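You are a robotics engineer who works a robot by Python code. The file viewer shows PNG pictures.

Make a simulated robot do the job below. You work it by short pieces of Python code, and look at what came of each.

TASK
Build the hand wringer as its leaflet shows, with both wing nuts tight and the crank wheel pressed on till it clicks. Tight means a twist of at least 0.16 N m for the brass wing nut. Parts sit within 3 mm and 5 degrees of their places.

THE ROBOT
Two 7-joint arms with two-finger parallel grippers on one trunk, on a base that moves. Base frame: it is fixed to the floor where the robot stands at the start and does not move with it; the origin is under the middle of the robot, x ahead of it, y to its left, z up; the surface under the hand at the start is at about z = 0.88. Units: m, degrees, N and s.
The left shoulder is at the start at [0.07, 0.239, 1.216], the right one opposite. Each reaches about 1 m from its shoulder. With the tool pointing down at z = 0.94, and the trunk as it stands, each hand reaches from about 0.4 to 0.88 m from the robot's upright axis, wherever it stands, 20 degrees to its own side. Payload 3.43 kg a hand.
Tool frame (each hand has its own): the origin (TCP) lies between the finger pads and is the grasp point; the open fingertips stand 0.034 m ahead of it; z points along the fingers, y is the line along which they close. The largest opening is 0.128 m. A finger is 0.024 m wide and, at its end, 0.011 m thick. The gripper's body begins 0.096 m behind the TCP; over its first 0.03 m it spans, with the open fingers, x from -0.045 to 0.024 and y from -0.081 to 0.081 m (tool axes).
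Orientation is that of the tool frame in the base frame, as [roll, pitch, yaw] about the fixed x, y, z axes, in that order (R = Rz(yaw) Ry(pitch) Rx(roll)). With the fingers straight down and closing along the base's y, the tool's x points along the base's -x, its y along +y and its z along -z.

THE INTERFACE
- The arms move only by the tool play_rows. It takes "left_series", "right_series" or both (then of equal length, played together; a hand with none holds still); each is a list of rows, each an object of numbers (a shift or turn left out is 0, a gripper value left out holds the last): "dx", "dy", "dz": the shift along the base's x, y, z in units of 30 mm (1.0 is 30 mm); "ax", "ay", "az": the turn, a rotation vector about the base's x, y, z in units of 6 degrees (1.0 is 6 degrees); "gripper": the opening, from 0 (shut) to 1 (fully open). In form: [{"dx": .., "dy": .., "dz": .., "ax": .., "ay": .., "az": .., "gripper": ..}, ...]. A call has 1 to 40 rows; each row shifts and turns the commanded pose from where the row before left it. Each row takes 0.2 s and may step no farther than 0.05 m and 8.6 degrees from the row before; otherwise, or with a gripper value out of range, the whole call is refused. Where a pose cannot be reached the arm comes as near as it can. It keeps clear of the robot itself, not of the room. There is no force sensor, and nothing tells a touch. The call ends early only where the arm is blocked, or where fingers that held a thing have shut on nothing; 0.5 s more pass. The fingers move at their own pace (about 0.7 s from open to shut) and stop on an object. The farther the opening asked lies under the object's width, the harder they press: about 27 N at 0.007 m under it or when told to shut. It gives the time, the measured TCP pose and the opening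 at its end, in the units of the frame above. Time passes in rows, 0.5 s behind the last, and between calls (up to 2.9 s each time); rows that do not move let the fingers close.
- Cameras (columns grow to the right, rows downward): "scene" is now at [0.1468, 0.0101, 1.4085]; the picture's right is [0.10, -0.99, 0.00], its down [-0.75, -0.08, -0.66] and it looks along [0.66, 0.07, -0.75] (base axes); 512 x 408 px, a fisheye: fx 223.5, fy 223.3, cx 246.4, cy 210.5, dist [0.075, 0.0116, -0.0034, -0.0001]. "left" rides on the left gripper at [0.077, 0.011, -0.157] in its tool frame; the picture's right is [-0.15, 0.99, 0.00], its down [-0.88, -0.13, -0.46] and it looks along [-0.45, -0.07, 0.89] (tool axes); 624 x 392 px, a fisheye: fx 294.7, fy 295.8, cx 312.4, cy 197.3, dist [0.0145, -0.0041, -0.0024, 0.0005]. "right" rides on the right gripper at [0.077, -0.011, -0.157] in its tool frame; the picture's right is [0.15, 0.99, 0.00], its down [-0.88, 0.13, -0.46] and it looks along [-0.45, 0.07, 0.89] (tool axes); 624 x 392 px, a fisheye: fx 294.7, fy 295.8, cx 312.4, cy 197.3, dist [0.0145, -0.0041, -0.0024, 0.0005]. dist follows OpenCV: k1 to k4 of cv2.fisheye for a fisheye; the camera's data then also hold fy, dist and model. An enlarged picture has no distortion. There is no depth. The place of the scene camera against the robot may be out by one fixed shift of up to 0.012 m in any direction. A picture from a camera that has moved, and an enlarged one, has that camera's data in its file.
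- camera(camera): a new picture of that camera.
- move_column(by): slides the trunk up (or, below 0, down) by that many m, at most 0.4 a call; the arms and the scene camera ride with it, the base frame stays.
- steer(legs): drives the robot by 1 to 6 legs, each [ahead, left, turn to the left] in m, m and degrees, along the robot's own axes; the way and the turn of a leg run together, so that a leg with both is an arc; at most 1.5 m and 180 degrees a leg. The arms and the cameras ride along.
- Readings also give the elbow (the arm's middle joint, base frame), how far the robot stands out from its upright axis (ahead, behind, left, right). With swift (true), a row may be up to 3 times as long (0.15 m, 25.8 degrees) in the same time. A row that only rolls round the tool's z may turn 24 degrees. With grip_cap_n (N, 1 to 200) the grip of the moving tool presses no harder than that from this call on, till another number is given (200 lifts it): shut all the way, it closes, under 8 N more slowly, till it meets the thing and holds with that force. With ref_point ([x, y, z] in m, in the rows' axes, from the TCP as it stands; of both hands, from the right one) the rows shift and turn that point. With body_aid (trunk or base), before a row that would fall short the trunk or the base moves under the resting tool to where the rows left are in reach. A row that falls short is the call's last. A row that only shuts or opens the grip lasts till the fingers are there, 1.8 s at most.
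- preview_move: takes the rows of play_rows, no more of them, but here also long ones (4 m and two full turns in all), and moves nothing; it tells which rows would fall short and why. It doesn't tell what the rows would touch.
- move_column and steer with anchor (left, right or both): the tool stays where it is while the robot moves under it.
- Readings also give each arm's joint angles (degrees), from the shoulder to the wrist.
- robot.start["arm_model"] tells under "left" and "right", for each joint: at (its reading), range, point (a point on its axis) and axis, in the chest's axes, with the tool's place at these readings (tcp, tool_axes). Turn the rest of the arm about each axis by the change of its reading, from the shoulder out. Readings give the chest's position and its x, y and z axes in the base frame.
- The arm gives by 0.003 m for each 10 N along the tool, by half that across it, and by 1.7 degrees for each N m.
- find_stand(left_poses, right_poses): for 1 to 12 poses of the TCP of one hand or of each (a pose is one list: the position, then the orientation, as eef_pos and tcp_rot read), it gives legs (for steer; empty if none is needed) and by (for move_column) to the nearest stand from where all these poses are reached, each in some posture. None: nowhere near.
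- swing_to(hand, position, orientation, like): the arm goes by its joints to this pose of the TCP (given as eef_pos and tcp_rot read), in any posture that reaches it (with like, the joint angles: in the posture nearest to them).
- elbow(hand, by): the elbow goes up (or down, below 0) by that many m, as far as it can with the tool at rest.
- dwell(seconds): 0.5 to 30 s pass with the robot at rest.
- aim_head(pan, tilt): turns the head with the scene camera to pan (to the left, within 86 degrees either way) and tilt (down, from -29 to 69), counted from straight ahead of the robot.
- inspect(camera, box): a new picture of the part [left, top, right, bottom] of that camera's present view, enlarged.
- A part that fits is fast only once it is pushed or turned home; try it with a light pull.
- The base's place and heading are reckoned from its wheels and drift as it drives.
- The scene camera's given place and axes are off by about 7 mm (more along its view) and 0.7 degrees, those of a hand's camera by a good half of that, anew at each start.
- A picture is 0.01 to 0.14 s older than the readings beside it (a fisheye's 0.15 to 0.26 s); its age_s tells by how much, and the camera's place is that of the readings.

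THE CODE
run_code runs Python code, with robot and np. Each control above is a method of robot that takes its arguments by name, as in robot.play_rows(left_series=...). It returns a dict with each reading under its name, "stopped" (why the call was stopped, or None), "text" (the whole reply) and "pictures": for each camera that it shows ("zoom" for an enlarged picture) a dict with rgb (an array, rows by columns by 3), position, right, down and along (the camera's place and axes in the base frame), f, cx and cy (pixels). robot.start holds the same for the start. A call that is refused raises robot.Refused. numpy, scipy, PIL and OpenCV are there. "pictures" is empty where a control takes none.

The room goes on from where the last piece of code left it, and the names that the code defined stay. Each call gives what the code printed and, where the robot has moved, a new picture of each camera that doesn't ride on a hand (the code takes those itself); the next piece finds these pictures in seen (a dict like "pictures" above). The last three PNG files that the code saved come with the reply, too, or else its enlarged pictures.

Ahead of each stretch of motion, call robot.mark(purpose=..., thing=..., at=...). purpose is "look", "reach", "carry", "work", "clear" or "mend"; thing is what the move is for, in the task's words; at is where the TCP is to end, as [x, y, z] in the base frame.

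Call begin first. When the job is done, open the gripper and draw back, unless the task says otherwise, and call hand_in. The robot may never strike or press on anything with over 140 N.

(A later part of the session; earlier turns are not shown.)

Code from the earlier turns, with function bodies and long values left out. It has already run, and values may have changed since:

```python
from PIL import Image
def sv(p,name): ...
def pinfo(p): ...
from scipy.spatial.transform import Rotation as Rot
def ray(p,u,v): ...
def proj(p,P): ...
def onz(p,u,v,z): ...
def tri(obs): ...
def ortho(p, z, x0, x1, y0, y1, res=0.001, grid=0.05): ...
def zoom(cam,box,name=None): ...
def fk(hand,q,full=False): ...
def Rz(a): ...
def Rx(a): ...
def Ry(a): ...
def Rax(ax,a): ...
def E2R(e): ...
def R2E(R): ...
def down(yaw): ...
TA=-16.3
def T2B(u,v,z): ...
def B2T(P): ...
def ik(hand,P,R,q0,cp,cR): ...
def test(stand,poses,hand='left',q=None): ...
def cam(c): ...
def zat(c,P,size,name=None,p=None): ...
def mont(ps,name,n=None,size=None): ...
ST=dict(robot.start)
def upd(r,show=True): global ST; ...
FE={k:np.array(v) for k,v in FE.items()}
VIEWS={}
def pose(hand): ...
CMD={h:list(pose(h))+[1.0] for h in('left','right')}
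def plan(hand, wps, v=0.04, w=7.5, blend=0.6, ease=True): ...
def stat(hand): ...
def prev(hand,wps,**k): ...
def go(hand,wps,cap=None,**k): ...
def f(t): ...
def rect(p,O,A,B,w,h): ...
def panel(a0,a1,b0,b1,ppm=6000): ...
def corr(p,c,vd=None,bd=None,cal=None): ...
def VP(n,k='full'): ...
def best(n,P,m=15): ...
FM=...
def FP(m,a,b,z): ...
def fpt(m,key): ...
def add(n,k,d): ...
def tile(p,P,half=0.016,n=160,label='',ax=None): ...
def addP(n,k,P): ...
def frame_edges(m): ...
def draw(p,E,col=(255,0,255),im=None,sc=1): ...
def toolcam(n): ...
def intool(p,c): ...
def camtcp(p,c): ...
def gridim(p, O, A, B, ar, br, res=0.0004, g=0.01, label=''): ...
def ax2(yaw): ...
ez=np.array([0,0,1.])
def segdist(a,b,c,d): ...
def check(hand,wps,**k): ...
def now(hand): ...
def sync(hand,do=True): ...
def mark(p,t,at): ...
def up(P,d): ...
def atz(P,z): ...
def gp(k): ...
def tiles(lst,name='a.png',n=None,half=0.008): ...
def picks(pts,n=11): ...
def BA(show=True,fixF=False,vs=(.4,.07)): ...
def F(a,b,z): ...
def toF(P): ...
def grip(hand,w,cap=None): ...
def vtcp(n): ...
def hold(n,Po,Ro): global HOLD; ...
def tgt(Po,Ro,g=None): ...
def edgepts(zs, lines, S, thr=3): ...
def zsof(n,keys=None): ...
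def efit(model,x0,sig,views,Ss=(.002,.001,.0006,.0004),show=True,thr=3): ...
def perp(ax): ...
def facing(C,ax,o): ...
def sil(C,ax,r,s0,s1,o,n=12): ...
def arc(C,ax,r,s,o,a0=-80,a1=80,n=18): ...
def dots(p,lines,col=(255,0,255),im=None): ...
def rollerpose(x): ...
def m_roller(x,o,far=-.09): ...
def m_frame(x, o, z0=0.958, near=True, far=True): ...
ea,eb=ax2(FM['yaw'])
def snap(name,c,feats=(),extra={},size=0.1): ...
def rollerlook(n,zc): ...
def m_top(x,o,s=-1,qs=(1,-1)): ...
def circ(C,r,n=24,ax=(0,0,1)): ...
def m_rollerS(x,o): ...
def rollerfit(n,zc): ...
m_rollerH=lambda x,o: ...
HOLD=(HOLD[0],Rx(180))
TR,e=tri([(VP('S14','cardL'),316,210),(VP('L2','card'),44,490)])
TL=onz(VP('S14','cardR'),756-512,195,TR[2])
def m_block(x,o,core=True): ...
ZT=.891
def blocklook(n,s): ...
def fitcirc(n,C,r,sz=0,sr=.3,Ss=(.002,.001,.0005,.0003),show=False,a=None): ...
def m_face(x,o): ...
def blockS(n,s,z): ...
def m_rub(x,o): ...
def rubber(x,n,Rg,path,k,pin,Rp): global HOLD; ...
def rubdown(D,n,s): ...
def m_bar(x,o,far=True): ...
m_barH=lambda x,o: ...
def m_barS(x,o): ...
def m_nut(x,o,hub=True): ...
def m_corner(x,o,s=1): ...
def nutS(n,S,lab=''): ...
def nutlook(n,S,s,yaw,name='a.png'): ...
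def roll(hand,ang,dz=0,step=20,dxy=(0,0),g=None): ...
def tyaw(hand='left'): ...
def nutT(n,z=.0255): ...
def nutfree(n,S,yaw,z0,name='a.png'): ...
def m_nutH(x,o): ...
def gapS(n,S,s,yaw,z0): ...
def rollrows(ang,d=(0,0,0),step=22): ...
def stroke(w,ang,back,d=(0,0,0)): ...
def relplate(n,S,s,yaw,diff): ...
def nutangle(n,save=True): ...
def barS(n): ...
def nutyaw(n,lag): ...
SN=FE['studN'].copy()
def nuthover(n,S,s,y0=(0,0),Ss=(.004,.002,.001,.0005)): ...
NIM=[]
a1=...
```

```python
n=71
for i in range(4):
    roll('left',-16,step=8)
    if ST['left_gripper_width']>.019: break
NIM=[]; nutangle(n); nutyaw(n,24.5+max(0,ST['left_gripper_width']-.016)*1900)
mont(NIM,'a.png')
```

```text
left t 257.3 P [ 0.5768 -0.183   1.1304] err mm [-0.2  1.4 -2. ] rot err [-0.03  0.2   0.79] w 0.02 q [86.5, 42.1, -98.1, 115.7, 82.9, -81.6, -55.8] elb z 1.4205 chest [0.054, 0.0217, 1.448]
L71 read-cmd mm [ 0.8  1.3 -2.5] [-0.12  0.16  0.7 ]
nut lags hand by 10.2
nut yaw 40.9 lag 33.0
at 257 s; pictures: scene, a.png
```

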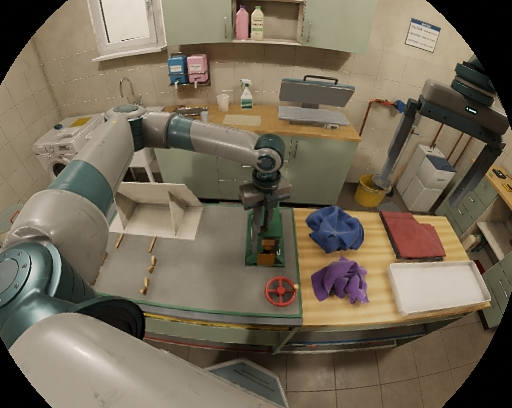

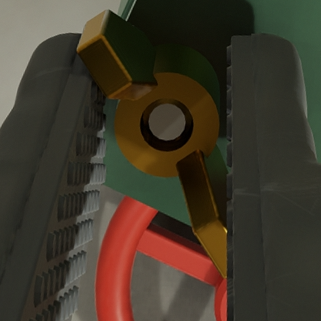

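```python
def wheel_lines(C,R,o,p,hubside=True):
    # C: rim centre; R[:,2]: axis toward the handle side; p: Rmajor, rtube, hub top height, hub top r, hub r
    ax=R[:,2]; t=np.linspace(0,2*np.pi,72,endpoint=False)[:,None]; e=np.cos(t)*R[:,0]+np.sin(t)*R[:,1]; T=np.cross(ax,e); c=C+e*p[0]/1000
    n=np.cross(T,o-c); n/=np.linalg.norm(n,axis=1)[:,None]
    L=[c+n*p[1]/1000,c-n*p[1]/1000,circ(C+ax*p[2]/1000,p[3]/1000,30,ax)]
    if hubside: L+=sil(C,ax,p[4]/1000,-.018,.008,o,8)
    return L
def m_wheel0(x,o): return wheel_lines(x[:3]/1000,np.eye(3),o,x[3:8])+arc(x[:3]/1000,ez,x[7]/1000,-x[8]/1000,o,-60,60,14)
x0=[439.4,-225.2,911,47,6.2,10.6,12.8,14.5,20]
for vw in(['S1','R1','L1','R0','L0','S0'],['L15'],['L18']):
    x=efit(m_wheel0,x0,[2,2,1 if len(vw)>1 else .01,1,.5,1,.5,.5,1],vw,Ss=(.002,.001,.0006))
    if len(vw)>1: xw=x.copy(); x0=x
print('handle top',tri([(VP('S0','wheel'),389,240),(VP('L0','wheel'),770-624,369),(VP('R0','wheel'),1424-1248,277)]))
mont([dots(VP(n,'wheel'),m_wheel0(xw,VP(n)['position'])) for n in('L0','S1')],'a.png',size=450)
vs=snap('S71','scene',[],{'near':(F(-.113,0,1.0),.16)})
ys=efit(lambda x,o:m_frame(x,o,z0=1.0,far=False),[0,0,0,0,114.9,9.9,35.9,13,0,0],[2,2,0,0,0,0,0,0,0,0],['S71'],Ss=(.002,.001,.0007))
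for n in('L15','L11'):
    p=VIEWS[n]['full']; ortho(VP(n),0.22,-.3,.6,-.4,.5,res=.002,grid=.1).save(n+'.png')
mont([Image.open('L15.png'),Image.open('L11.png'),ortho(VP('L0'),0.22,-.3,.6,-.4,.5,res=.002,grid=.1),ortho(VP('L0','Zc'),0.22,-.3,.6,-.4,.5,res=.002,grid=.1)],'b.png')
import os; os.remove('L15.png'); os.remove('L11.png')
```

```text
fit [ 439.34 -224.84  910.69   48.88    5.8    10.96   12.99   14.94   19.99] sd [0.02 0.03 0.05 0.02 0.02 0.09 0.03 0.05 0.15] n 1021 inl 0.59
fit [ 439.95 -225.07  910.69   48.99    5.85   11.14   13.04   15.04   19.9 ] sd [0.04 0.05 0.01 0.04 0.03 0.2  0.07 0.09 0.3 ] n 172 inl 0.87
fit [ 438.72 -225.19  910.69   49.04    5.87   10.89   13.02   15.     19.88] sd [0.04 0.04 0.01 0.03 0.03 0.18 0.06 0.09 0.31] n 180 inl 0.89
handle top (array([ 0.4259, -0.2694,  0.9544]), [0.5, 0.4, 0.5])
fit [  0.21  -0.42   0.     0.   114.9    9.9   35.9   13.     0.     0.  ] sd [0.16 0.07 0.   0.   0.   0.   0.   0.   0.   0.  ] n 49 inl 0.51
at 257 s; pictures: a.png, b.png
```

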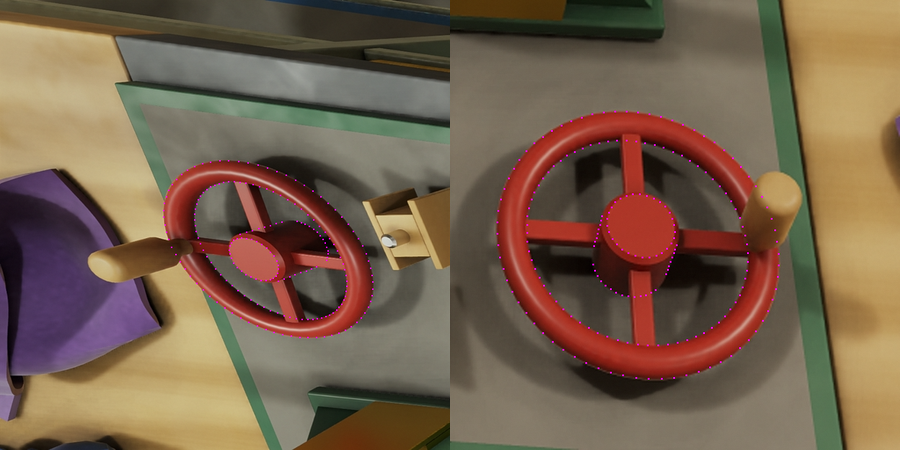

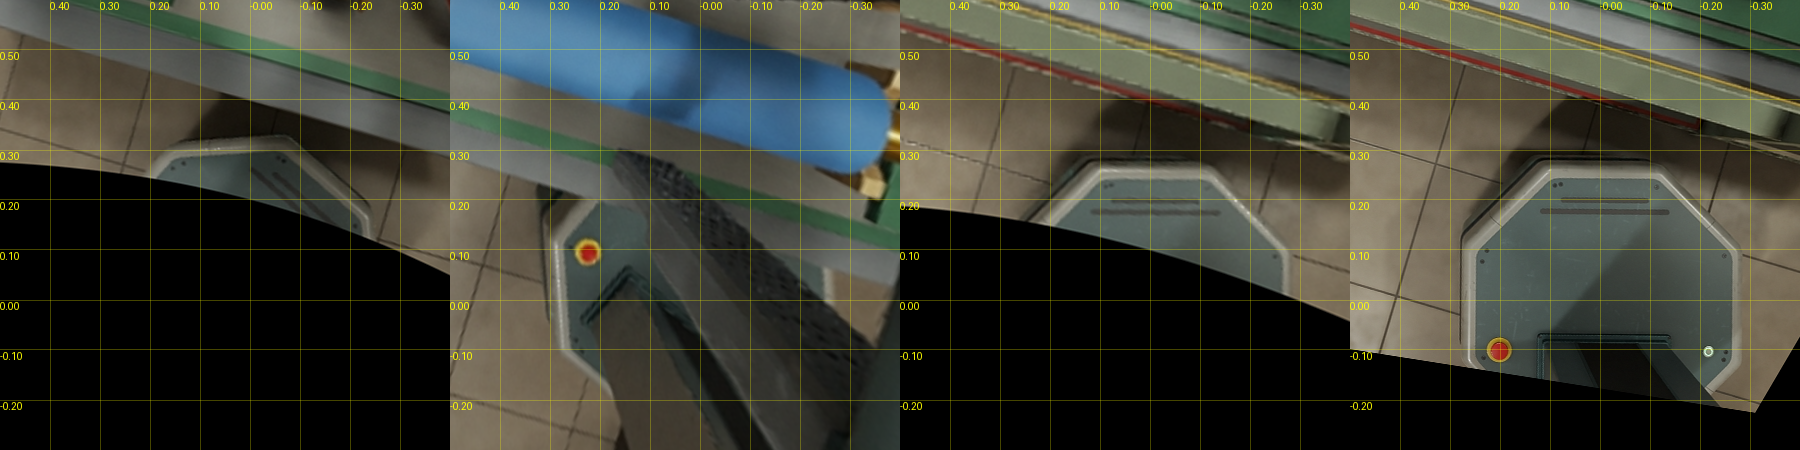

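```python
WC=xw[:3]/1000; WP=np.array([49,5.87,11,13,15.])
def Rpick(phi,al):
    p=np.radians(phi); z=np.array([0,-np.cos(p),-np.sin(p)]); x=np.array([0,-np.sin(p),np.cos(p)]); return Rz(FM['yaw']+al)@np.c_[x,np.cross(z,x),z]
def Rplace(phi,psi):
    p=np.radians(phi); s=np.radians(psi); rad=np.cos(s)*ez+np.sin(s)*eb; z=-(np.sin(p)*ea+np.cos(p)*rad); x=np.cos(p)*ea-np.sin(p)*rad; return np.c_[x,np.cross(z,x),z]
def wp(C,R,d=.018): return (np.array(C)-R[:,2]*d,R)
def sim(stand,wps,q=None,show=True):
    cp=T2B(stand[0],stand[1],stand[3]); cR=Rz(TA+stand[2]); q=np.array(ST['left_joint angles'],float) if q is None else q
    P,R=fk('left',q); P=cp+cR@P; R=Rot.from_matrix(cR@R).as_matrix()
    for nm,(P1,R1) in wps:
        rv=Rot.from_matrix(R1@R.T).as_rotvec(); mc=ms=9;me=0
        for t in np.linspace(0,1,9)[1:]:
            q,e=ik('left',P+t*(P1-P),Rot.from_rotvec(rv*t).as_matrix()@R,q,cp,cR); me=max(me,e); pts=fk('left',q,True)[2]@cR.T+cp
            for a,b in((pts[1],pts[3]),(pts[3],pts[4]),(pts[4],pts[5])):
                mc=min(mc,segdist(a,b,TL,TR)); ms=min(ms,segdist(a,b,FE['studN'],FE['studF']))
        P,R=P1,R1; print(' ',nm.ljust(6),q.round(0),'err %.0f/%.0f card %.3f studs %.3f rot %.0f'%(me,e,mc,ms,np.degrees(np.linalg.norm(rv))),'elb',B2T(pts[3]).round(2))
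for stand,al,psi in(((.06,.03,-45,1.36),0,25),((.06,.03,-45,1.30),0,40),((.06,.10,-45,1.36),15,25)):
    print(stand,al,psi); R0_=Rpick(21,al);R1_=Rplace(21,psi)
    sim(stand,[('pre',wp(up(WC,.1)+.05*eb,R0_)),('pick',wp(WC,R0_)),('lift',wp(up(WC,.1)+.08*eb,R0_)),('side',wp(F(.12,.16,1.05),R1_)),('front',wp(F(.195,0,.9646),R1_)),('home',wp(F(.152,0,.9646),R1_))])
```

```text
(0.06, 0.03, -45, 1.36) 0 25
  pre    [  6.  87. -71. 140. -79. -27. -59.] err 55/0 card 0.124 studs 0.135 rot 112 elb [0.59 0.44 1.31]
  pick   [  8.  71. -72. 126. -77. -23. -63.] err 0/0 card 0.158 studs 0.223 rot 0 elb [0.58 0.41 1.19]
  lift   [  3.  90. -73. 139. -91. -30. -49.] err 0/0 card 0.160 studs 0.226 rot 0 elb [0.59 0.45 1.33]
  side   [ -64.  142.  -37.   70. -139.  -75.  145.] err 0/0 card 0.082 studs 0.255 rot 107 elb [0.69 0.13 1.48]
  front  [ -64.  138.   -6.   70. -162.  -51.  170.] err 82/82 card 0.228 studs 0.217 rot 0 elb [0.69 0.15 1.47]
  home   [ -64.  138.   -6.   74. -162.  -50.  169.] err 79/58 card 0.239 studs 0.199 rot 0 elb [0.69 0.15 1.47]
(0.06, 0.03, -45, 1.3) 0 40
  pre    [ 39.  93. -99. 142. -89. -23. -43.] err 74/25 card 0.095 studs 0.104 rot 112 elb [0.58 0.45 1.29]
  pick   [  40.   76. -106.  135.  -69.  -31.  -66.] err 19/0 card 0.118 studs 0.223 rot 0 elb [0.62 0.39 1.2 ]
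  lift   [  46.   98. -109.  142. -101.  -24.  -34.] err 21/21 card 0.126 studs 0.226 rot 0 elb [0.56 0.47 1.31]
  side   [ -56.  135.  -37.   69. -139.  -84.  141.] err 5/0 card 0.052 studs 0.259 rot 100 elb [0.68 0.2  1.44]
  front  [ -64.  131.   -0.   65. -159.  -61.  163.] err 56/56 card 0.181 studs 0.234 rot 0 elb [0.69 0.2  1.39]
  home   [ -64.  130.   -0.   68. -159.  -60.  162.] err 53/30 card 0.185 studs 0.218 rot 0 elb [0.69 0.2  1.39]
(0.06, 0.1, -45, 1.36) 15 25
  pre    [ 14.  71. -77. 142. -50. -45. -88.] err 56/19 card 0.089 studs 0.161 rot 101 elb [0.59 0.46 1.2 ]
  pick   [ 15.  58. -78. 129. -49. -44. -90.] err 10/0 card 0.146 studs 0.257 rot 0 elb [0.57 0.42 1.12]
  lift   [ 17.  75. -85. 142. -59. -46. -78.] err 21/21 card 0.151 studs 0.259 rot 0 elb [0.59 0.48 1.23]
  side   [  57.   74.  -60.   71.  115.  -87. -146.] err 22/0 card 0.093 studs 0.253 rot 100 elb [0.65 0.42 1.3 ]
  front  [  72.   36.  -66.   10.  103.  -92. -169.] err 2/2 card 0.086 studs 0.200 rot 0 elb [0.68 0.14 1.26]
  home   [  62.   50.  -64.   47.  107.  -84. -149.] err 0/0 card 0.072 studs 0.195 rot 0 elb [0.69 0.25 1.24]
at 257 s; pictures: none, as the robot has not moved
```

```python
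def sim(stand,wps,q=None):
    cp=T2B(stand[0],stand[1],stand[3]); cR=Rz(TA+stand[2]); q=np.array(ST['left_joint angles'],float) if q is None else q
    P,R=fk('left',q); P=cp+cR@P; R=Rot.from_matrix(cR@R).as_matrix(); print('  from',toF(P).round(3))
    for nm,(P1,R1) in wps:
        R1=R if R1 is None else R1
        rv=Rot.from_matrix(R1@R.T).as_rotvec(); mc=ms=9;me=0;m4=0;m6=999
        for t in np.linspace(0,1,11)[1:]:
            q,e=ik('left',P+t*(P1-P),Rot.from_rotvec(rv*t).as_matrix()@R,q,cp,cR); me=max(me,e); pts=fk('left',q,True)[2]@cR.T+cp; m4=max(m4,q[3]);m6=min(m6,abs(q[5]))
            for a,b in((pts[1],pts[3]),(pts[3],pts[4]),(pts[4],pts[5])):
                mc=min(mc,segdist(a,b,TL,TR)); ms=min(ms,segdist(a,b,FE['studN'],FE['studF']))
        P,R=P1,R1; print(' ',nm.ljust(5),q.round(0),'err %.0f card %.2f st %.2f rot %.0f q4 %.0f q6 %.0f'%(me,mc,ms,np.degrees(np.linalg.norm(rv)),m4,m6),B2T(pts[3]).round(2))
    return q
c=B2T(ST['chest position']); s0=(c[0],c[1],-25,c[2]); print(s0)
for al in(25,50):
    R0_=Rpick(21,al);R1_=Rplace(21,12); print(al)
    q=sim(s0,[('up',(up(CMD['left'][0],.045),None)),('off',(F(-.2,.03,1.14),Rpick(70,100))),('pre',wp(up(WC,.05),R0_,.06)),('pick',wp(WC,R0_)),('lift',wp(up(WC,.05),R0_)),('mid',wp(F(-.2,.12,1.03),Rpick(65,75))),('side',wp(F(.02,.16,1.12),Rz(20)@R1_))])
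    sim((.06,0.0,-45,1.33),[('far',wp(F(.195,.05,.9646),R1_)),('front',wp(F(.195,0,.9646),R1_)),('home',wp(F(.152,0,.9646),R1_))],q)
```

```text
(np.float64(0.045739018183078996), np.float64(0.03598377711758409), -25, np.float64(1.4479999999999997))
25
  from [-0.117  0.024  1.137]
  up    [ 90.  42. -96. 116.  87. -84. -56.] err 0 card 0.27 st 0.28 rot 0 q4 116 q6 82 [0.62 0.32 1.45]
  off   [  88.   32. -106.  137.   64.  -96.  -38.] err 0 card 0.29 st 0.30 rot 24 q4 137 q6 85 [0.63 0.25 1.43]
  pre   [  64.   37. -145.  125.  -54.  -73.  -62.] err 19 card 0.18 st 0.25 rot 88 q4 142 q6 73 [0.59 0.31 1.27]
  pick  [  59.   30. -142.  111.  -54.  -70.  -55.] err 0 card 0.17 st 0.24 rot 0 q4 124 q6 70 [0.58 0.27 1.23]
  lift  [  64.   33. -142.  120.  -51.  -71.  -60.] err 0 card 0.17 st 0.24 rot 0 q4 120 q6 70 [0.59 0.28 1.26]
  mid   [  74.   49. -117.  142.   30.  -86.  -65.] err 16 card 0.18 st 0.25 rot 66 q4 142 q6 73 [0.6  0.38 1.35]
  side  [  86.   59. -100.   85.  114.  -74. -116.] err 0 card 0.20 st 0.26 rot 55 q4 142 q6 64 [0.58 0.44 1.43]
  from [ 0.026 -0.115  1.018]
  far   [  79.   56.  -98.   37.  120.  -90. -159.] err 0 card 0.14 st 0.13 rot 0 q4 83 q6 75 [0.7  0.18 1.28]
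  front [  80.   51.  -98.   33.  120.  -90. -157.] err 0 card 0.14 st 0.19 rot 0 q4 37 q6 90 [0.7  0.14 1.27]
  home  [  81.   59.  -99.   55.  118.  -83. -146.] err 0 card 0.14 st 0.17 rot 0 q4 55 q6 83 [0.7  0.2  1.29]
50
  from [-0.117  0.024  1.137]
  up    [ 90.  42. -96. 116.  87. -84. -56.] err 0 card 0.27 st 0.28 rot 0 q4 116 q6 82 [0.62 0.32 1.45]
  off   [  88.   32. -106.  137.   64.  -96.  -38.] err 0 card 0.29 st 0.30 rot 24 q4 137 q6 85 [0.63 0.25 1.43]
  pre   [  59.   17. -145.  126.  -33. -112.  -57.] err 6 card 0.18 st 0.20 rot 69 q4 142 q6 98 [0.56 0.18 1.21]
  pick  [  57.   16. -144.  112.  -31. -102.  -51.] err 0 card 0.19 st 0.19 rot 0 q4 125 q6 102 [0.55 0.17 1.2 ]
  lift  [  61.   17. -143.  121.  -30. -105.  -54.] err 0 card 0.19 st 0.19 rot 0 q4 121 q6 102 [0.57 0.18 1.22]
  mid   [  78.   47. -122.  142.   30.  -84.  -62.] err 16 card 0.17 st 0.20 rot 50 q4 142 q6 84 [0.6  0.37 1.37]
  side  [  89.   59. -105.   85.  116.  -72. -117.] err 0 card 0.20 st 0.26 rot 55 q4 142 q6 61 [0.58 0.44 1.44]
  from [ 0.026 -0.115  1.018]
  far   [  81.   56. -103.   37.  123.  -89. -159.] err 0 card 0.14 st 0.13 rot 0 q4 83 q6 73 [0.7  0.18 1.28]
  front [  81.   50. -103.   33.  123.  -89. -158.] err 0 card 0.14 st 0.19 rot 0 q4 37 q6 89 [0.7  0.13 1.28]
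  home  [  83.   59. -104.   55.  121.  -82. -147.] err 0 card 0.14 st 0.18 rot 0 q4 55 q6 82 [0.7  0.2  1.29]
at 257 s; pictures: none, as the robot has not moved
```

```python
def boxpts(x0,x1,y0,y1,z0,z1,n=(3,3,4)): return np.stack(np.meshgrid(np.linspace(x0,x1,n[0]),np.linspace(y0,y1,n[1]),np.linspace(z0,z1,n[2])),-1).reshape(-1,3)
def handpts(w,wheel=False):
    L={'fing':np.concatenate([boxpts(-.012,.012,s*w/2,s*(w/2+.018),-.096,.034,(2,2,14)) for s in(1,-1)]),'body':boxpts(-.045,.024,-.081,.081,-.145,-.096,(5,11,3)),'cam':boxpts(.06,.118,-.01,.035,-.2,-.145),'wrist':boxpts(-.05,.05,-.05,.05,-.286,-.16,(4,4,6))}
    if wheel:
        C,R=HOLD; L['wheel']=np.concatenate([circ(C+R[:,2]*h,r,24,R[:,2]) for h,r in((0,.055),(-.006,.05),(-.02,.015),(.046,.055))])
    return L
BOX={'base':([-.135,-.075,.88],[.135,.075,.925]),'mid':([-.125,-.055,.9],[.125,.055,.95]),'tall':([-.135,-.037,.9],[.135,.037,1.11]),'nutN':([-.135,.005,1.09],[-.095,.046,1.113]),'nutF':([.095,-.046,1.09],[.135,0,1.113]),'shaft':([.12,-.006,.958],[.159,.006,.971])}
def clear(hand,wps,wheel=False,skip=0,start=None,**k):
    old=CMD[hand]
    if start: CMD[hand]=start
    rows,_=plan(hand,wps,**k); P,R,g=CMD[hand]; P=P.copy(); CMD[hand]=old; res={}; Rf=Rz(-FM['yaw']); cardp=np.concatenate([np.linspace(a,b,30) for a,b in zip(np.linspace(toF(TL),toF(TR),30),np.linspace(toF(TL),toF(TR),30)+[.15,0,-.265])])
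    for i,r_ in enumerate(rows):
        P=P+0.03*np.array([r_['dx'],r_['dy'],r_['dz']]); R=Rot.from_rotvec(np.radians(6*np.array([r_['ax'],r_['ay'],r_['az']]))).as_matrix()@R; g=r_.get('gripper',g)
        if i<skip: continue
        for nm,X in handpts(g*.128,wheel).items():
            Y=(X@R.T+P-[FM['cx'],FM['cy'],0])@Rf.T
            d={'mat':(Y[:,2]-ZT).min(),'card':np.linalg.norm(Y[:,None]-cardp[None],axis=2).min()}
            for b,(lo,hi) in BOX.items(): d[b]=np.linalg.norm(np.maximum(0,np.maximum(np.array(lo)-Y,Y-hi)),axis=1).min()
            for b in d:
                if d[b]<res.get((nm,b),(9,))[0]: res[nm,b]=(round(float(d[b]),3),i)
    print(len(rows),sorted([(v,k_) for k_,v in res.items()])[:7])
PH=17; R0_=Rpick(PH,15); OFF=np.array([-.0015,0,.020])
G=WC-R0_@OFF; PRE=G-.045*R0_[:,2]+.025*ez
P=CMD['left'][0].copy(); Rc=CMD['left'][1]
def slerp(A,B,t): return Rot.from_rotvec(Rot.from_matrix(B@A.T).as_rotvec()*t).as_matrix()@A
W=[(up(P,.045),),(F(-.15,.13,1.16),slerp(Rc,R0_,.12),.07),(F(-.18,.085,1.05),slerp(Rc,R0_,.55),.128),(PRE+.02*ez+.01*eb,R0_),(PRE,)]
k=dict(v=[.025,.04,.04,.04,.015],blend=.5,w=8)
clear('left',W,skip=3,start=[P,Rc,.04/.128],**k); check('left',W,**k); clear('left',[(G,)],start=[PRE,R0_,1.])
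```

```text
21 [((0.007, 7), ('fing', 'nutN')), ((0.009, 7), ('fing', 'tall')), ((0.027, 15), ('fing', 'mid')), ((0.033, 20), ('fing', 'base')), ((0.044, 20), ('fing', 'mat')), ((0.05, 20), ('body', 'mat')), ((0.064, 20), ('wrist', 'mat'))]
model: ikerr 12.0 card 0.247 studs 0.275 q [  35.   53. -103.  115.  -75.  -33.  -63.] elbow [0.591 0.302 1.214] qmin [  35.   42. -104.  115.  -75.  -84.  -79.] qmax [ 90.  63. -97. 142.  86. -33. -57.]
21 rows; left hand would fall short: row 9 (row 9: joint 4 at its end (1 is at the shoulder); short by 0.007 m and 3.0 degrees; another posture of the arm reaches the last pose; with body_aid the robot looks for a place from which the rows are in reach)
3 [((0.006, 2), ('fing', 'mat')), ((0.012, 2), ('body', 'mat')), ((0.018, 2), ('fing', 'base')), ((0.021, 1), ('fing', 'tall')), ((0.026, 2), ('wrist', 'mat')), ((0.028, 2), ('fing', 'mid')), ((0.054, 2), ('body', 'base'))]
at 257 s; pictures: scene
```

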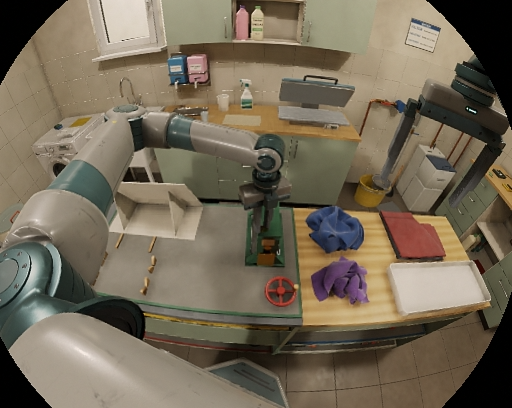

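```python
R0_=Rpick(PH,20); G=WC-R0_@OFF; PRE=G-.04*R0_[:,2]+.02*ez
W=[(up(P,.045),),(F(-.115,.10,1.165),),(F(-.155,.135,1.02),slerp(Rc,R0_,.12)),(F(-.21,.085,.985),slerp(Rc,R0_,.55),.06),(PRE+.008*ez+.012*eb,R0_,.128),(PRE,)]
k=dict(v=[.025,.04,.04,.04,.04,.012],blend=.5,w=8)
clear('left',W,skip=3,start=[P,Rc,.04/.128],**k); check('left',W,**k); clear('left',[(G,)],start=[PRE,R0_,1.])
```

```text
23 [((0.016, 4), ('fing', 'nutN')), ((0.024, 3), ('fing', 'tall')), ((0.026, 8), ('body', 'nutN')), ((0.035, 8), ('body', 'tall')), ((0.035, 22), ('fing', 'base')), ((0.037, 22), ('fing', 'mat')), ((0.038, 17), ('fing', 'mid'))]
model: ikerr 0.0 card 0.218 studs 0.217 q [  46.   47. -122.  116.  -69.  -51.  -62.] elbow [0.616 0.241 1.222] qmin [  46.   42. -122.  115.  -69.  -84.  -67.] qmax [ 90.  57. -96. 138.  87. -51. -57.]
23 rows; every row is in reach
3 [((0.006, 2), ('fing', 'mat')), ((0.012, 2), ('body', 'mat')), ((0.019, 2), ('fing', 'base')), ((0.02, 2), ('fing', 'tall')), ((0.026, 2), ('wrist', 'mat')), ((0.029, 2), ('fing', 'mid')), ((0.066, 2), ('body', 'base'))]
at 257 s; pictures: scene
```

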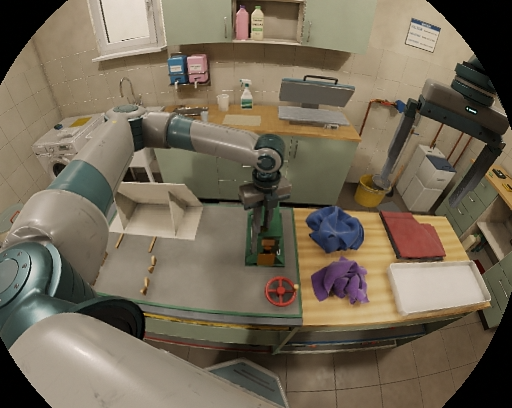

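```python
mark('clear','wing nut',up(P,.05)); grip('left',.04,cap=200)
NIM=[]; nutangle(72); nutyaw(72,34)
CMD['left'][0]=CMD['left'][0]+np.array([0,.0005,-.0018]); P=CMD['left'][0].copy()
W[0]=(up(P,.055),); W[1]=(F(-.115,.105,1.17),); W[2]=(F(-.158,.142,1.02),W[2][1])
prev('left',W,**k)
mark('reach','crank wheel',G); go('left',W,**k)
v=snap('L73','left',[],{'wheel':(WC,.13),'hub':(up(WC,.008),.05)}); vs=snap('S73','scene',[],{'wheel':(WC+.03*eb,.2)})
def m_wheel(x,o): return wheel_lines(x[:3]/1000,Rx(x[3])@Ry(x[4]),o,WP)
x=efit(m_wheel,[*(WC*1000),0,0],[3,3,3,1,1],['L73'],Ss=(.004,.003,.002,.001,.0005))
mont([v['full'],dots(VP('L73','wheel'),m_wheel(x,VP('L73')['position'])),vs['z']['wheel']],'a.png',size=520)
```

```text
left t 257.9 P [ 0.5769 -0.1834  1.1304] err mm [-0.1  1.  -2. ] rot err [-0.04  0.3  -0.01] w 0.0398 q [86.5, 42.1, -98.1, 115.6, 83.0, -81.6, -56.8] elb z 1.4205 chest [0.0537, 0.0217, 1.448]
L72 read-cmd mm [ 2.1  1.3 -1.8] [-0.01  0.2  -0.13]
nut lags hand by 18.0
nut yaw 41.8 lag 33.9
24 rows; every row is in reach
left t 263.3 P [ 0.4347 -0.1692  0.9506] err mm [-0.5 -1.1  0.9] rot err [ 0.01 -0.18 -0.24] w 0.128 q [46.4, 47.6, -121.4, 116.3, -69.0, -50.9, -63.2] elb z 1.2198 chest [0.0526, 0.0241, 1.4476]
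L73 read-cmd mm [ 0.  -1.6  0.6] [ 0.02 -0.12 -0.15]
fit [ 439.07 -226.07  910.37   -0.14    0.1 ] sd [0.05 0.19 0.18 0.1  0.11] n 179 inl 0.88
at 263 s; pictures: scene, a.png
```

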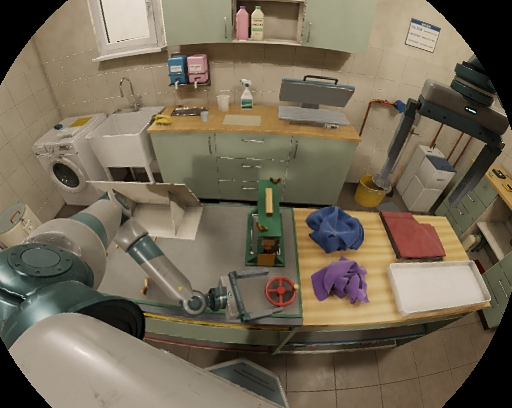

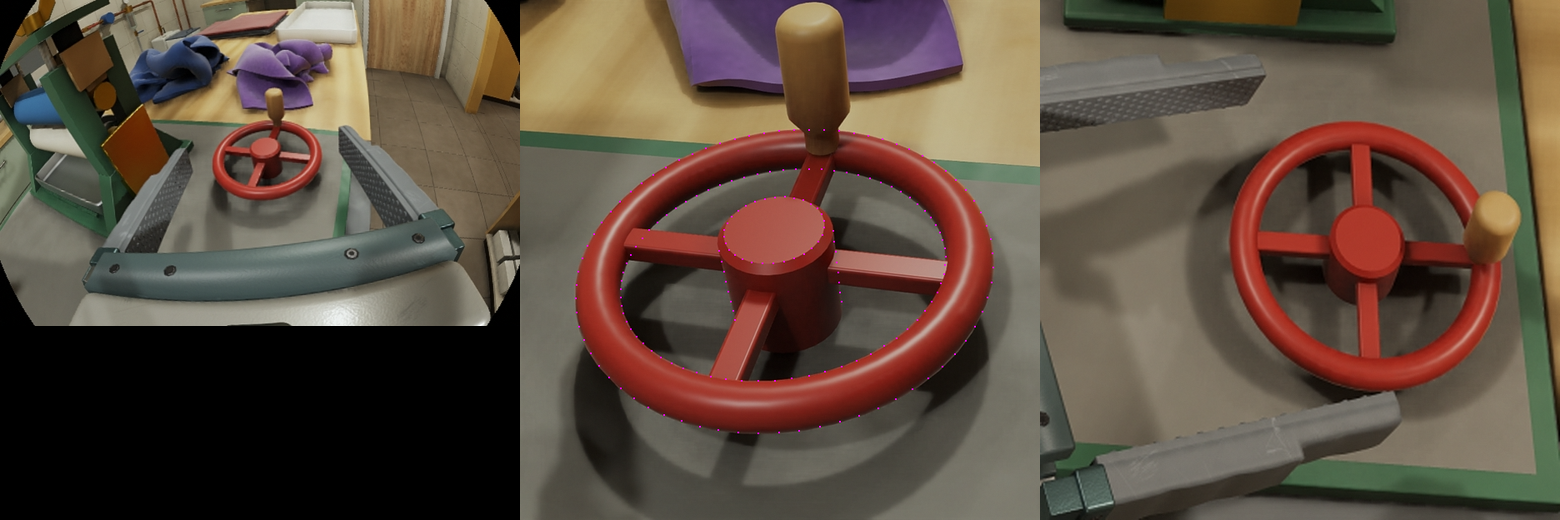

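```python
G=x[:3]/1000-R0_@OFF
mark('reach','crank wheel',G); go('left',[(G,)],v=.014); grip('left',.095)
v=snap('L74','left',[],{'wheel':(WC,.115),'hub':(up(WC,.008),.05)}); vs=snap('S74','scene',[],{'wheel':(WC+.03*eb,.2)})
x=efit(m_wheel,x,[3,3,3,2,2],['L74'],Ss=(.004,.003,.002,.001,.0005))
hold('L74',x[:3]/1000,Rx(x[3])@Ry(x[4])); print('axis in tool',HOLD[1][:,2])
mont([v['full'],dots(VP('L74','wheel'),m_wheel(x,VP('L74')['position'])),vs['z']['wheel']],'a.png',size=480)
```

```text
left t 265.0 P [ 0.4357 -0.2072  0.9177] err mm [-2.   0.2  0. ] rot err [ 0.01 -0.2  -0.14] w 0.128 q [45.0, 41.8, -119.0, 108.4, -68.1, -49.6, -60.6] elb z 1.1985 chest [0.0525, 0.0239, 1.4476]
left t 265.5 P [ 0.4357 -0.2073  0.9177] err mm [-2.   0.1  0. ] rot err [ 0.01 -0.12 -0.13] w 0.1089 q [45.1, 41.8, -119.0, 108.5, -68.0, -49.6, -60.7] elb z 1.1985 chest [0.0526, 0.0239, 1.4476]
L74 read-cmd mm [-1.4 -1.  -0.1] [ 0.03 -0.08 -0.2 ]
fit [ 439.03 -225.72  911.49   -0.12    0.25] sd [0.05 0.16 0.15 0.11 0.11] n 178 inl 0.84
in tool [-0.5297  0.0065 19.3372] [-107.14   -4.1   -89.01]
axis in tool [ 0.9558 -0.0046 -0.294 ]
at 266 s; pictures: scene, a.png
```

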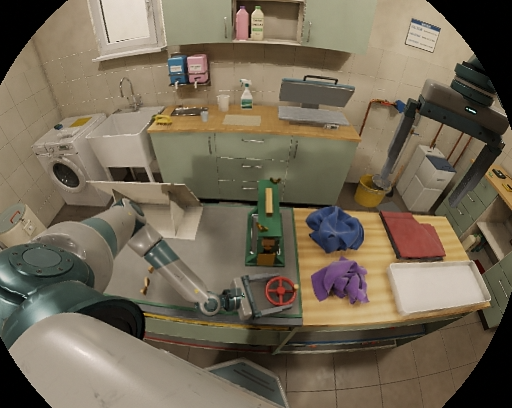

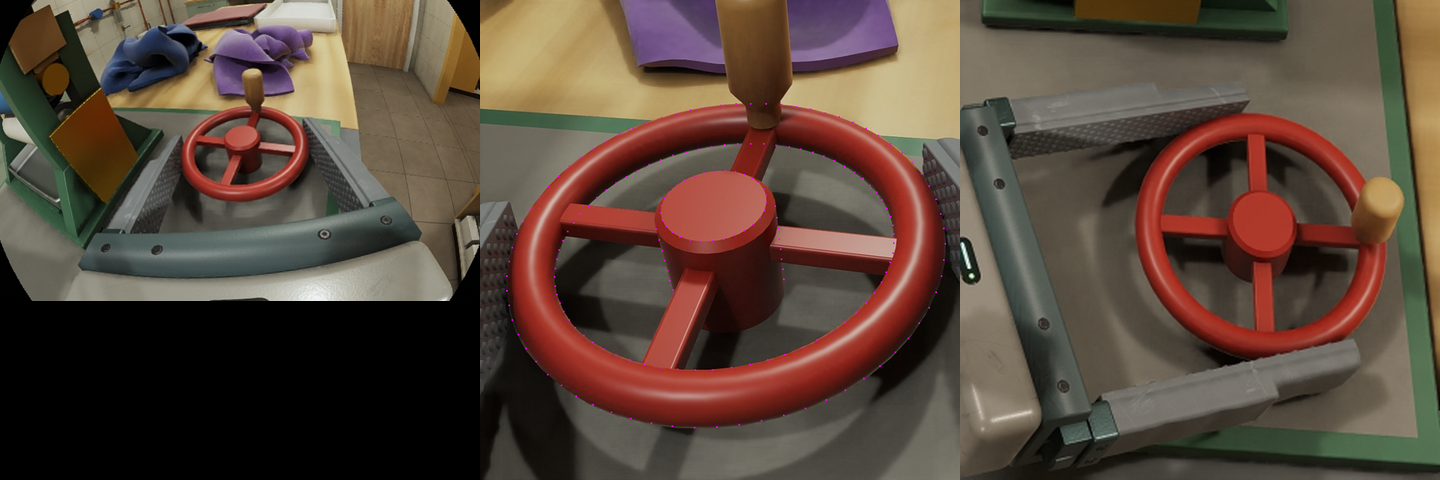

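```python
def wt(C,R): return (np.array(C)-R@HOLD[0],R)
R1_=Rplace(PH,5); P=CMD['left'][0].copy()
W=[(up(P,.04),),wt(F(-.225,.075,.995),slerp(R0_,R1_,.33)),wt(F(-.16,.15,1.01),slerp(R0_,R1_,.68)),wt(F(-.05,.15,1.0),R1_),wt(F(.07,.148,.99),R1_)]
k=dict(v=[.016,.035,.035,.035,.035],blend=.5,w=7)
clear('left',W,wheel=True,skip=2,**k); check('left',W,**k)
q=sim(s0,[('w',(w[0],w[1] if len(w)>1 else None)) for w in W])
q=sim((.06,0.005,-45,1.33),[('same',W[-1]),('far',wt(F(.195,.13,.97),R1_)),('front',wt(F(.195,0,.9646),R1_)),('home',wt(F(.148,0,.9646),R1_))],q)
```

```text
23 [((0.021, 9), ('wheel', 'tall')), ((0.029, 5), ('fing', 'tall')), ((0.034, 2), ('wheel', 'mat')), ((0.037, 2), ('fing', 'base')), ((0.038, 22), ('fing', 'mid')), ((0.039, 2), ('fing', 'mat')), ((0.039, 22), ('body', 'tall'))]
model: ikerr 0.0 card 0.140 studs 0.225 q [  87.   38. -126.   58.  126.  -67. -148.] elbow [0.684 0.109 1.408] qmin [  46.   38. -145.   58.  -67.  -67. -148.] qmax [ 103.   63. -119.  138.  126.  -34.  -61.]
23 rows; every row is in reach
  from [-0.244 -0.039  0.923]
  w     [  48.   44. -119.  115.  -64.  -50.  -65.] err 0 card 0.21 st 0.26 rot 0 q4 115 q6 50 [0.53 0.38 1.22]
  w     [  64.   61. -126.  138.  -20.  -50.  -73.] err 0 card 0.21 st 0.27 rot 36 q4 138 q6 50 [0.54 0.47 1.33]
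  w     [  98.   61. -142.  130.   47.  -38.  -89.] err 0 card 0.22 st 0.26 rot 37 q4 138 q6 38 [0.56 0.46 1.46]
  w     [  96.   46. -135.   92.  116.  -54. -127.] err 0 card 0.14 st 0.22 rot 34 q4 127 q6 35 [0.61 0.36 1.46]
  w     [  87.   38. -128.   59.  127.  -67. -148.] err 0 card 0.14 st 0.22 rot 0 q4 89 q6 55 [0.63 0.3  1.41]
  from [ 0.069 -0.143  0.89 ]
  same  [ 115.   80. -135.   88.  112.  -77. -135.] err 0 card 0.14 st 0.06 rot 20 q4 88 q6 64 [0.64 0.36 1.35]
  far   [  96.   61. -131.   49.  129.  -80. -158.] err 0 card 0.14 st 0.24 rot 0 q4 85 q6 76 [0.69 0.22 1.33]
  front [  92.   48. -128.   41.  134.  -80. -153.] err 0 card 0.17 st 0.18 rot 0 q4 48 q6 79 [0.7  0.13 1.32]
  home  [  98.   55. -131.   61.  129.  -73. -143.] err 0 card 0.20 st 0.16 rot 0 q4 61 q6 73 [0.7  0.18 1.35]
at 266 s; pictures: scene
```

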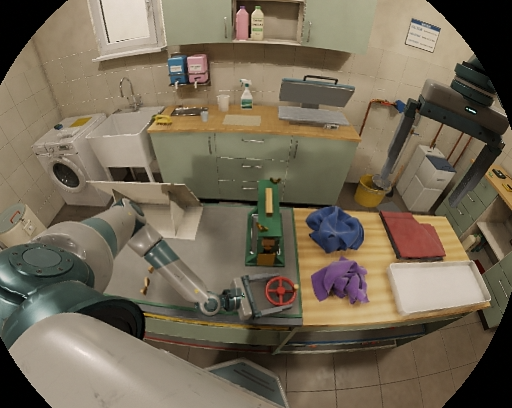

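```python
W[1]=wt(F(-.232,.085,.985),slerp(R0_,R1_,.33)); W[2]=wt(F(-.168,.163,1.005),slerp(R0_,R1_,.68))
clear('left',W,wheel=True,skip=2,**k)
rows,_=plan('left',W,**k); t=robot.preview_move(left_series=rows)['text']; print(t); assert 'every row is in reach' in t
mark('carry','crank wheel',wt(F(.156,0,.9646),R1_)[0]); go('left',W,**k)
C=F(.07,.148,.99)
v=snap('L75','left',[],{'wheel':(C,.115),'hub':(C+.008*ea,.05)}); vs=snap('S75','scene',[],{'wheel':(C,.1)})
def m_wheelT(x,o,P,R): return wheel_lines(P+R@x[:3]/1000,R@Ry(x[3])@Rz(x[4])@Ry(90),o,WP)
def wheelfit(n,x0):
    P,R=vtcp(n); return efit(lambda x,o:m_wheelT(x,o,P,R),x0,[2,2,2,3,2],[n],Ss=(.003,.002,.001,.0005))
xt0=wheelfit('L74',[-.5,0,19.3,17,0]); xt=wheelfit('L75',xt0)
mont([v['full'],gridim(VP('S75','wheel'),C-.02*ea,eb,ez,(.03,-.03),(.03,-.03),res=.00015,g=.005)],'a.png',size=480)
```

```text
23 [((0.031, 6), ('wheel', 'tall')), ((0.033, 5), ('fing', 'tall')), ((0.034, 2), ('wheel', 'mat')), ((0.037, 2), ('fing', 'base')), ((0.038, 22), ('fing', 'mid')), ((0.039, 2), ('fing', 'mat')), ((0.039, 22), ('body', 'tall'))]
every row is in reach
left t 271.2 P [ 0.7968 -0.1146  1.0083] err mm [0.7 0.1 0. ] rot err [-0.35  0.08 -0.58] w 0.1089 q [82.3, 41.3, -113.6, 61.0, 115.5, -71.5, -143.8] elb z 1.3887 chest [0.054, 0.0218, 1.4466]
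L75 read-cmd mm [ 0.8  0.1 -0.9] [-0.43 -0.07 -0.44]
fit [-0.54 -0.   19.37 17.13 -0.28] sd [0.1  0.05 0.19 0.11 0.11] n 178 inl 0.85
fit [-0.52 -0.04 19.51 17.25 -0.2 ] sd [0.11 0.05 0.19 0.11 0.12] n 173 inl 0.87
at 271 s; pictures: scene, a.png
```

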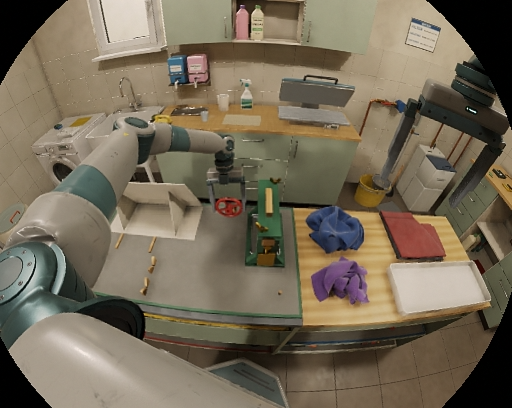

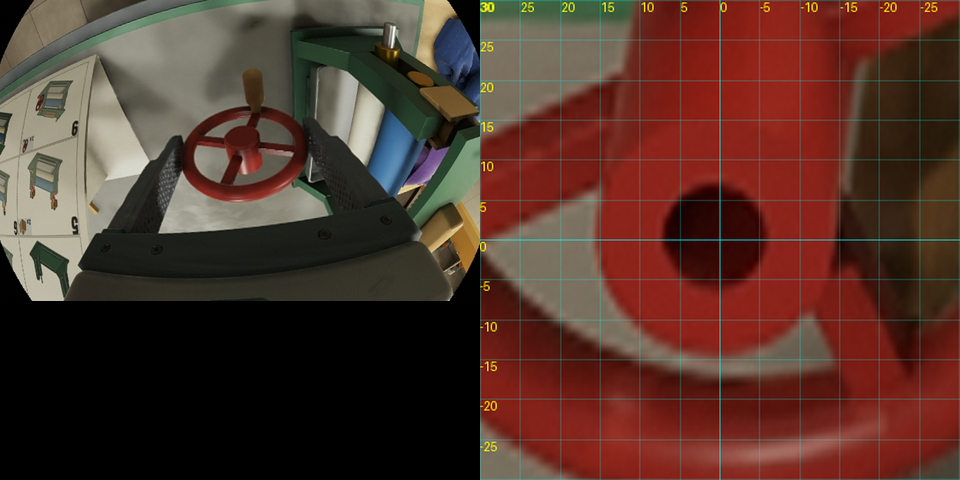

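```python
vs=snap('S75','scene',[],{'peg':(atz(WC,.9),.08),'near':(F(-.113,0,1.07),.12),'far':(F(.113,0,1.07),.12)})
v=snap('L75','left',[],{'shaft':(F(.145,0,.9646),.06)})
mont([vs['z'][k_] for k_ in('peg','near','far')]+[v['z']['shaft']],'a.png',size=420)
mark('carry','crank wheel',wt(F(.156,0,.9646),R1_)[0])
r=upd(robot.steer(legs=[[0.031,-0.015,-20]],anchor='left'),False); print(ST['robot x, y, heading']); stat('left')
if not r['stopped']:
    r=upd(robot.move_column(by=-0.09,anchor='left'),False); stat('left')
sync('left',False)
```

```text
[0.0559, -0.0093, -61.5]
left t 274.7 P [ 0.796  -0.1138  1.0078] err mm [-0.1  0.9 -0.5] rot err [-0.32  0.17 -0.28] w 0.1089 q [82.3, 76.6, -115.5, 81.9, 111.1, -65.3, -139.7] elb z 1.4194 chest [0.0601, -0.0108, 1.4489]
left t 276.6 P [ 0.7957 -0.1155  1.0097] err mm [-0.4 -0.8  1.4] rot err [-0.23  0.14 -0.31] w 0.1089 q [92.7, 81.8, -112.5, 88.2, 107.8, -77.5, -134.3] elb z 1.3529 chest [0.0603, -0.0111, 1.3578]
true-cmd mm [-0.65 -0.49  0.27] deg [-0.16  0.18 -0.19]
at 277 s; pictures: scene, a.png
```

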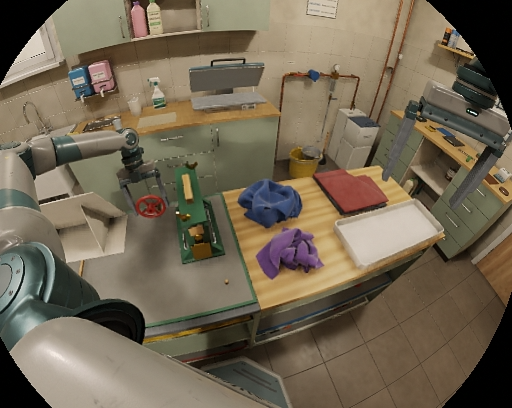

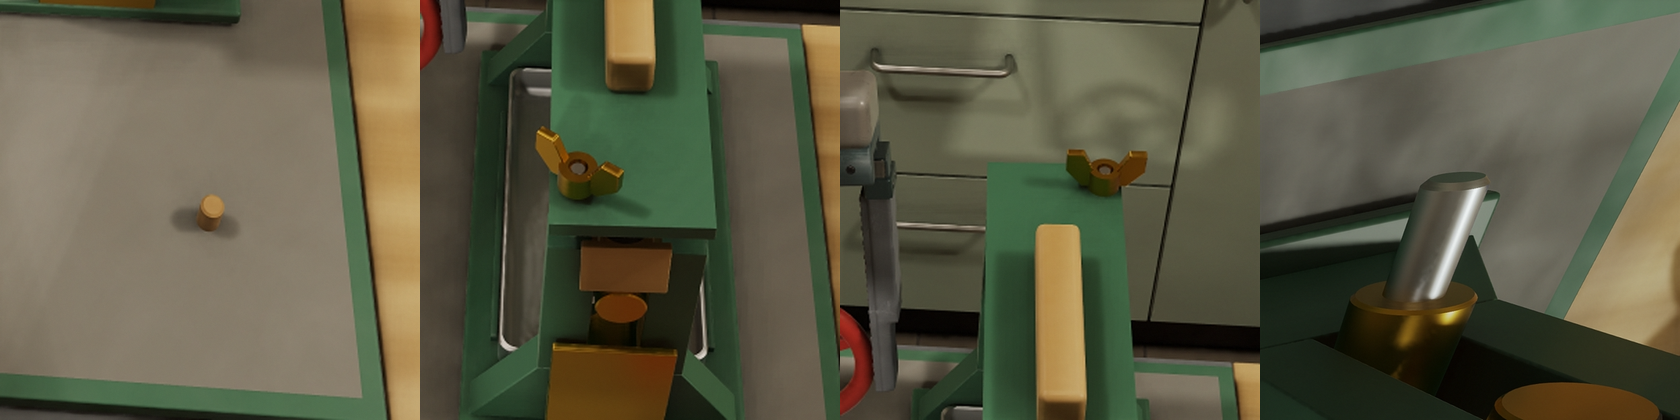

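```python
CMD['left'][1]=Rot.from_rotvec(np.radians([-.15,.05,-.25])).as_matrix()@CMD['left'][1]
def m_shaft(x,o):
    C=F(x[0]/1000,x[1]/1000,x[2]/1000); ax=Rz(x[3])@ea
    return [circ(C+ax*x[4]/1000,x[5]/1000,24,ax)]+sil(C,ax,.006,.139,.156,o,12)+sil(C,ax,.0121,.127,.134,o,6)+arc(C,ax,.0118,x[6]/1000,o,-80,80,16)
def m_end(x,o):
    O=F(.125+x[0]/1000,x[1]/1000,.9646+x[2]/1000); R=Rz(FM['yaw']+x[3])@Rx(x[4])@Ry(x[5]); P=lambda a,b,z:O+R@np.array([a-.125,b,z-.9646]); a=FM['a']+FM['t']; bo=FM['bo']; L=[]
    for q in(1,-1): L+=[np.linspace(P(a,q*bo,.956),P(a,q*bo,1.05),22),np.linspace(P(a,q*.013,.98),P(a,q*.013,1.0),6)]
    L+=[np.linspace(P(a-.0198,bo,.956),P(a-.0198,bo,1.05),22),np.linspace(P(a-.018,bo,FM['zs']),P(a-.002,bo,FM['zs']),8),np.linspace(P(a-.018,bo,FM['zp']),P(a-.002,bo,FM['zp']),8)]
    return L
xs0=efit(m_shaft,[0,0,964.6,0,158,5,136],[3,3,3,0,2,.5,0],['L75'],Ss=(.003,.002,.001,.0005))
v=snap('L76','left',[],{'shaft':(F(.145,0,.9646),.06),'end':(F(.118,.01,1.0),.08)})
vs=snap('S76','scene',[],{'near':(F(-.113,0,1.0),.16),'far':(F(.113,0,1.0),.16)})
q=VP('L76'); mont([dots(VP('L75','shaft'),m_shaft(xs0,VP('L75')['position'])),dots(VP('L76','shaft'),m_shaft(xs0,q['position'])),draw(q,frame_edges(FM)).crop((330,0,624,294)),draw(VP('S76','near'),frame_edges(FM))],'a.png',size=480)
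```

```text
fit [ -1.26   0.29 965.6    0.   159.06   4.83 136.  ] sd [0.47 0.99 1.1  0.   0.22 0.17 0.  ] n 75 inl 0.88
L76 read-cmd mm [-0.6 -0.5  0.3] [-0.01  0.13  0.06]
at 277 s; pictures: a.png
```

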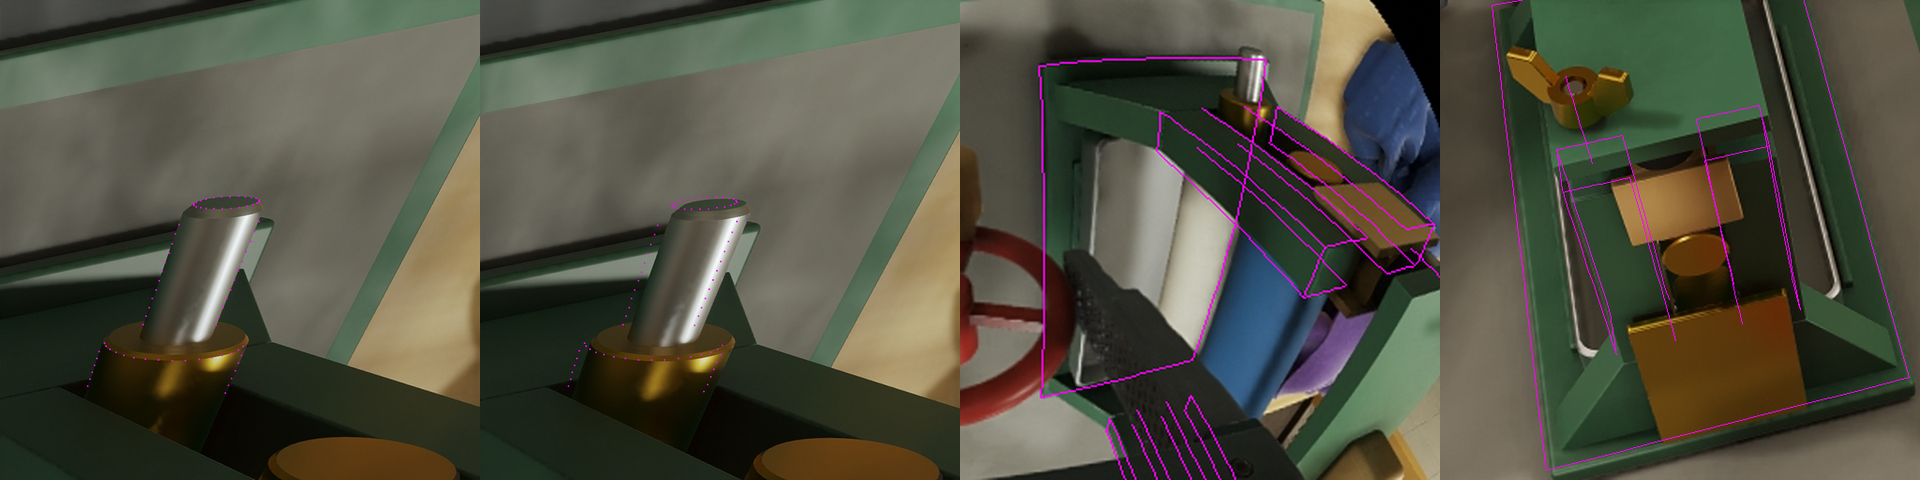

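```python
HOLD=(xt[:3]/1000,Ry(xt[3])@Rz(xt[4])@Ry(90))
def align(R,axw):
    a=R@HOLD[1][:,2]; c=np.cross(a,axw); return Rot.from_rotvec(c).as_matrix()@R
R1_=align(R1_,ea)
W=[wt(F(.185,.135,.972),R1_),wt(F(.196,.085,.9646),R1_),wt(F(.194,.028,.9646),R1_)]
k=dict(v=[.035,.03,.02],blend=.5)
clear('left',W,wheel=True,**k); check('left',W+[wt(F(.19,0,.9646),R1_),wt(F(.145,0,.9646),R1_)],v=.03)
mark('carry','crank wheel',wt(F(.156,0,.9646),R1_)[0]); go('left',W,**k)
v=snap('L77','left',[],{'shaft':(F(.148,0,.9646),.05),'end':(F(.125,0,1.0),.1),'wheel':(F(.194,.028,.9646),.115),'low':(F(.13,0,.92),.16)})
vs=snap('S77','scene',[],{'far':(F(.18,0.03,.98),.16)})
mont([v['full'],v['z']['shaft'],v['z']['end'],vs['z']['far']],'a.png',size=480)
```

```text
10 [((0.017, 9), ('wheel', 'shaft')), ((0.019, 9), ('wheel', 'mat')), ((0.02, 7), ('fing', 'shaft')), ((0.03, 2), ('wheel', 'base')), ((0.031, 2), ('fing', 'mid')), ((0.033, 2), ('body', 'tall')), ((0.037, 2), ('fing', 'tall'))]
model: ikerr 0.0 card 0.140 studs 0.157 q [  86.   57. -111.   59.  117.  -77. -140.] elbow [ 0.725 -0.015  1.328] qmin [  83.   52. -113.   42.  109.  -83. -155.] qmax [  92.   80. -110.   84.  120.  -77. -136.]
12 rows; every row is in reach
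left t 279.0 P [ 0.8839 -0.2663  0.9833] err mm [ 1.  -2.3  0.3] rot err [-0.29 -0.08 -0.09] w 0.1089 q [83.2, 53.5, -108.8, 43.4, 118.9, -82.3, -151.0] elb z 1.3168 chest [0.0606, -0.0117, 1.36]
L77 read-cmd mm [ 1.7 -1.1  0.5] [-0.27 -0.02 -0.11]
at 279 s; pictures: scene, a.png
```

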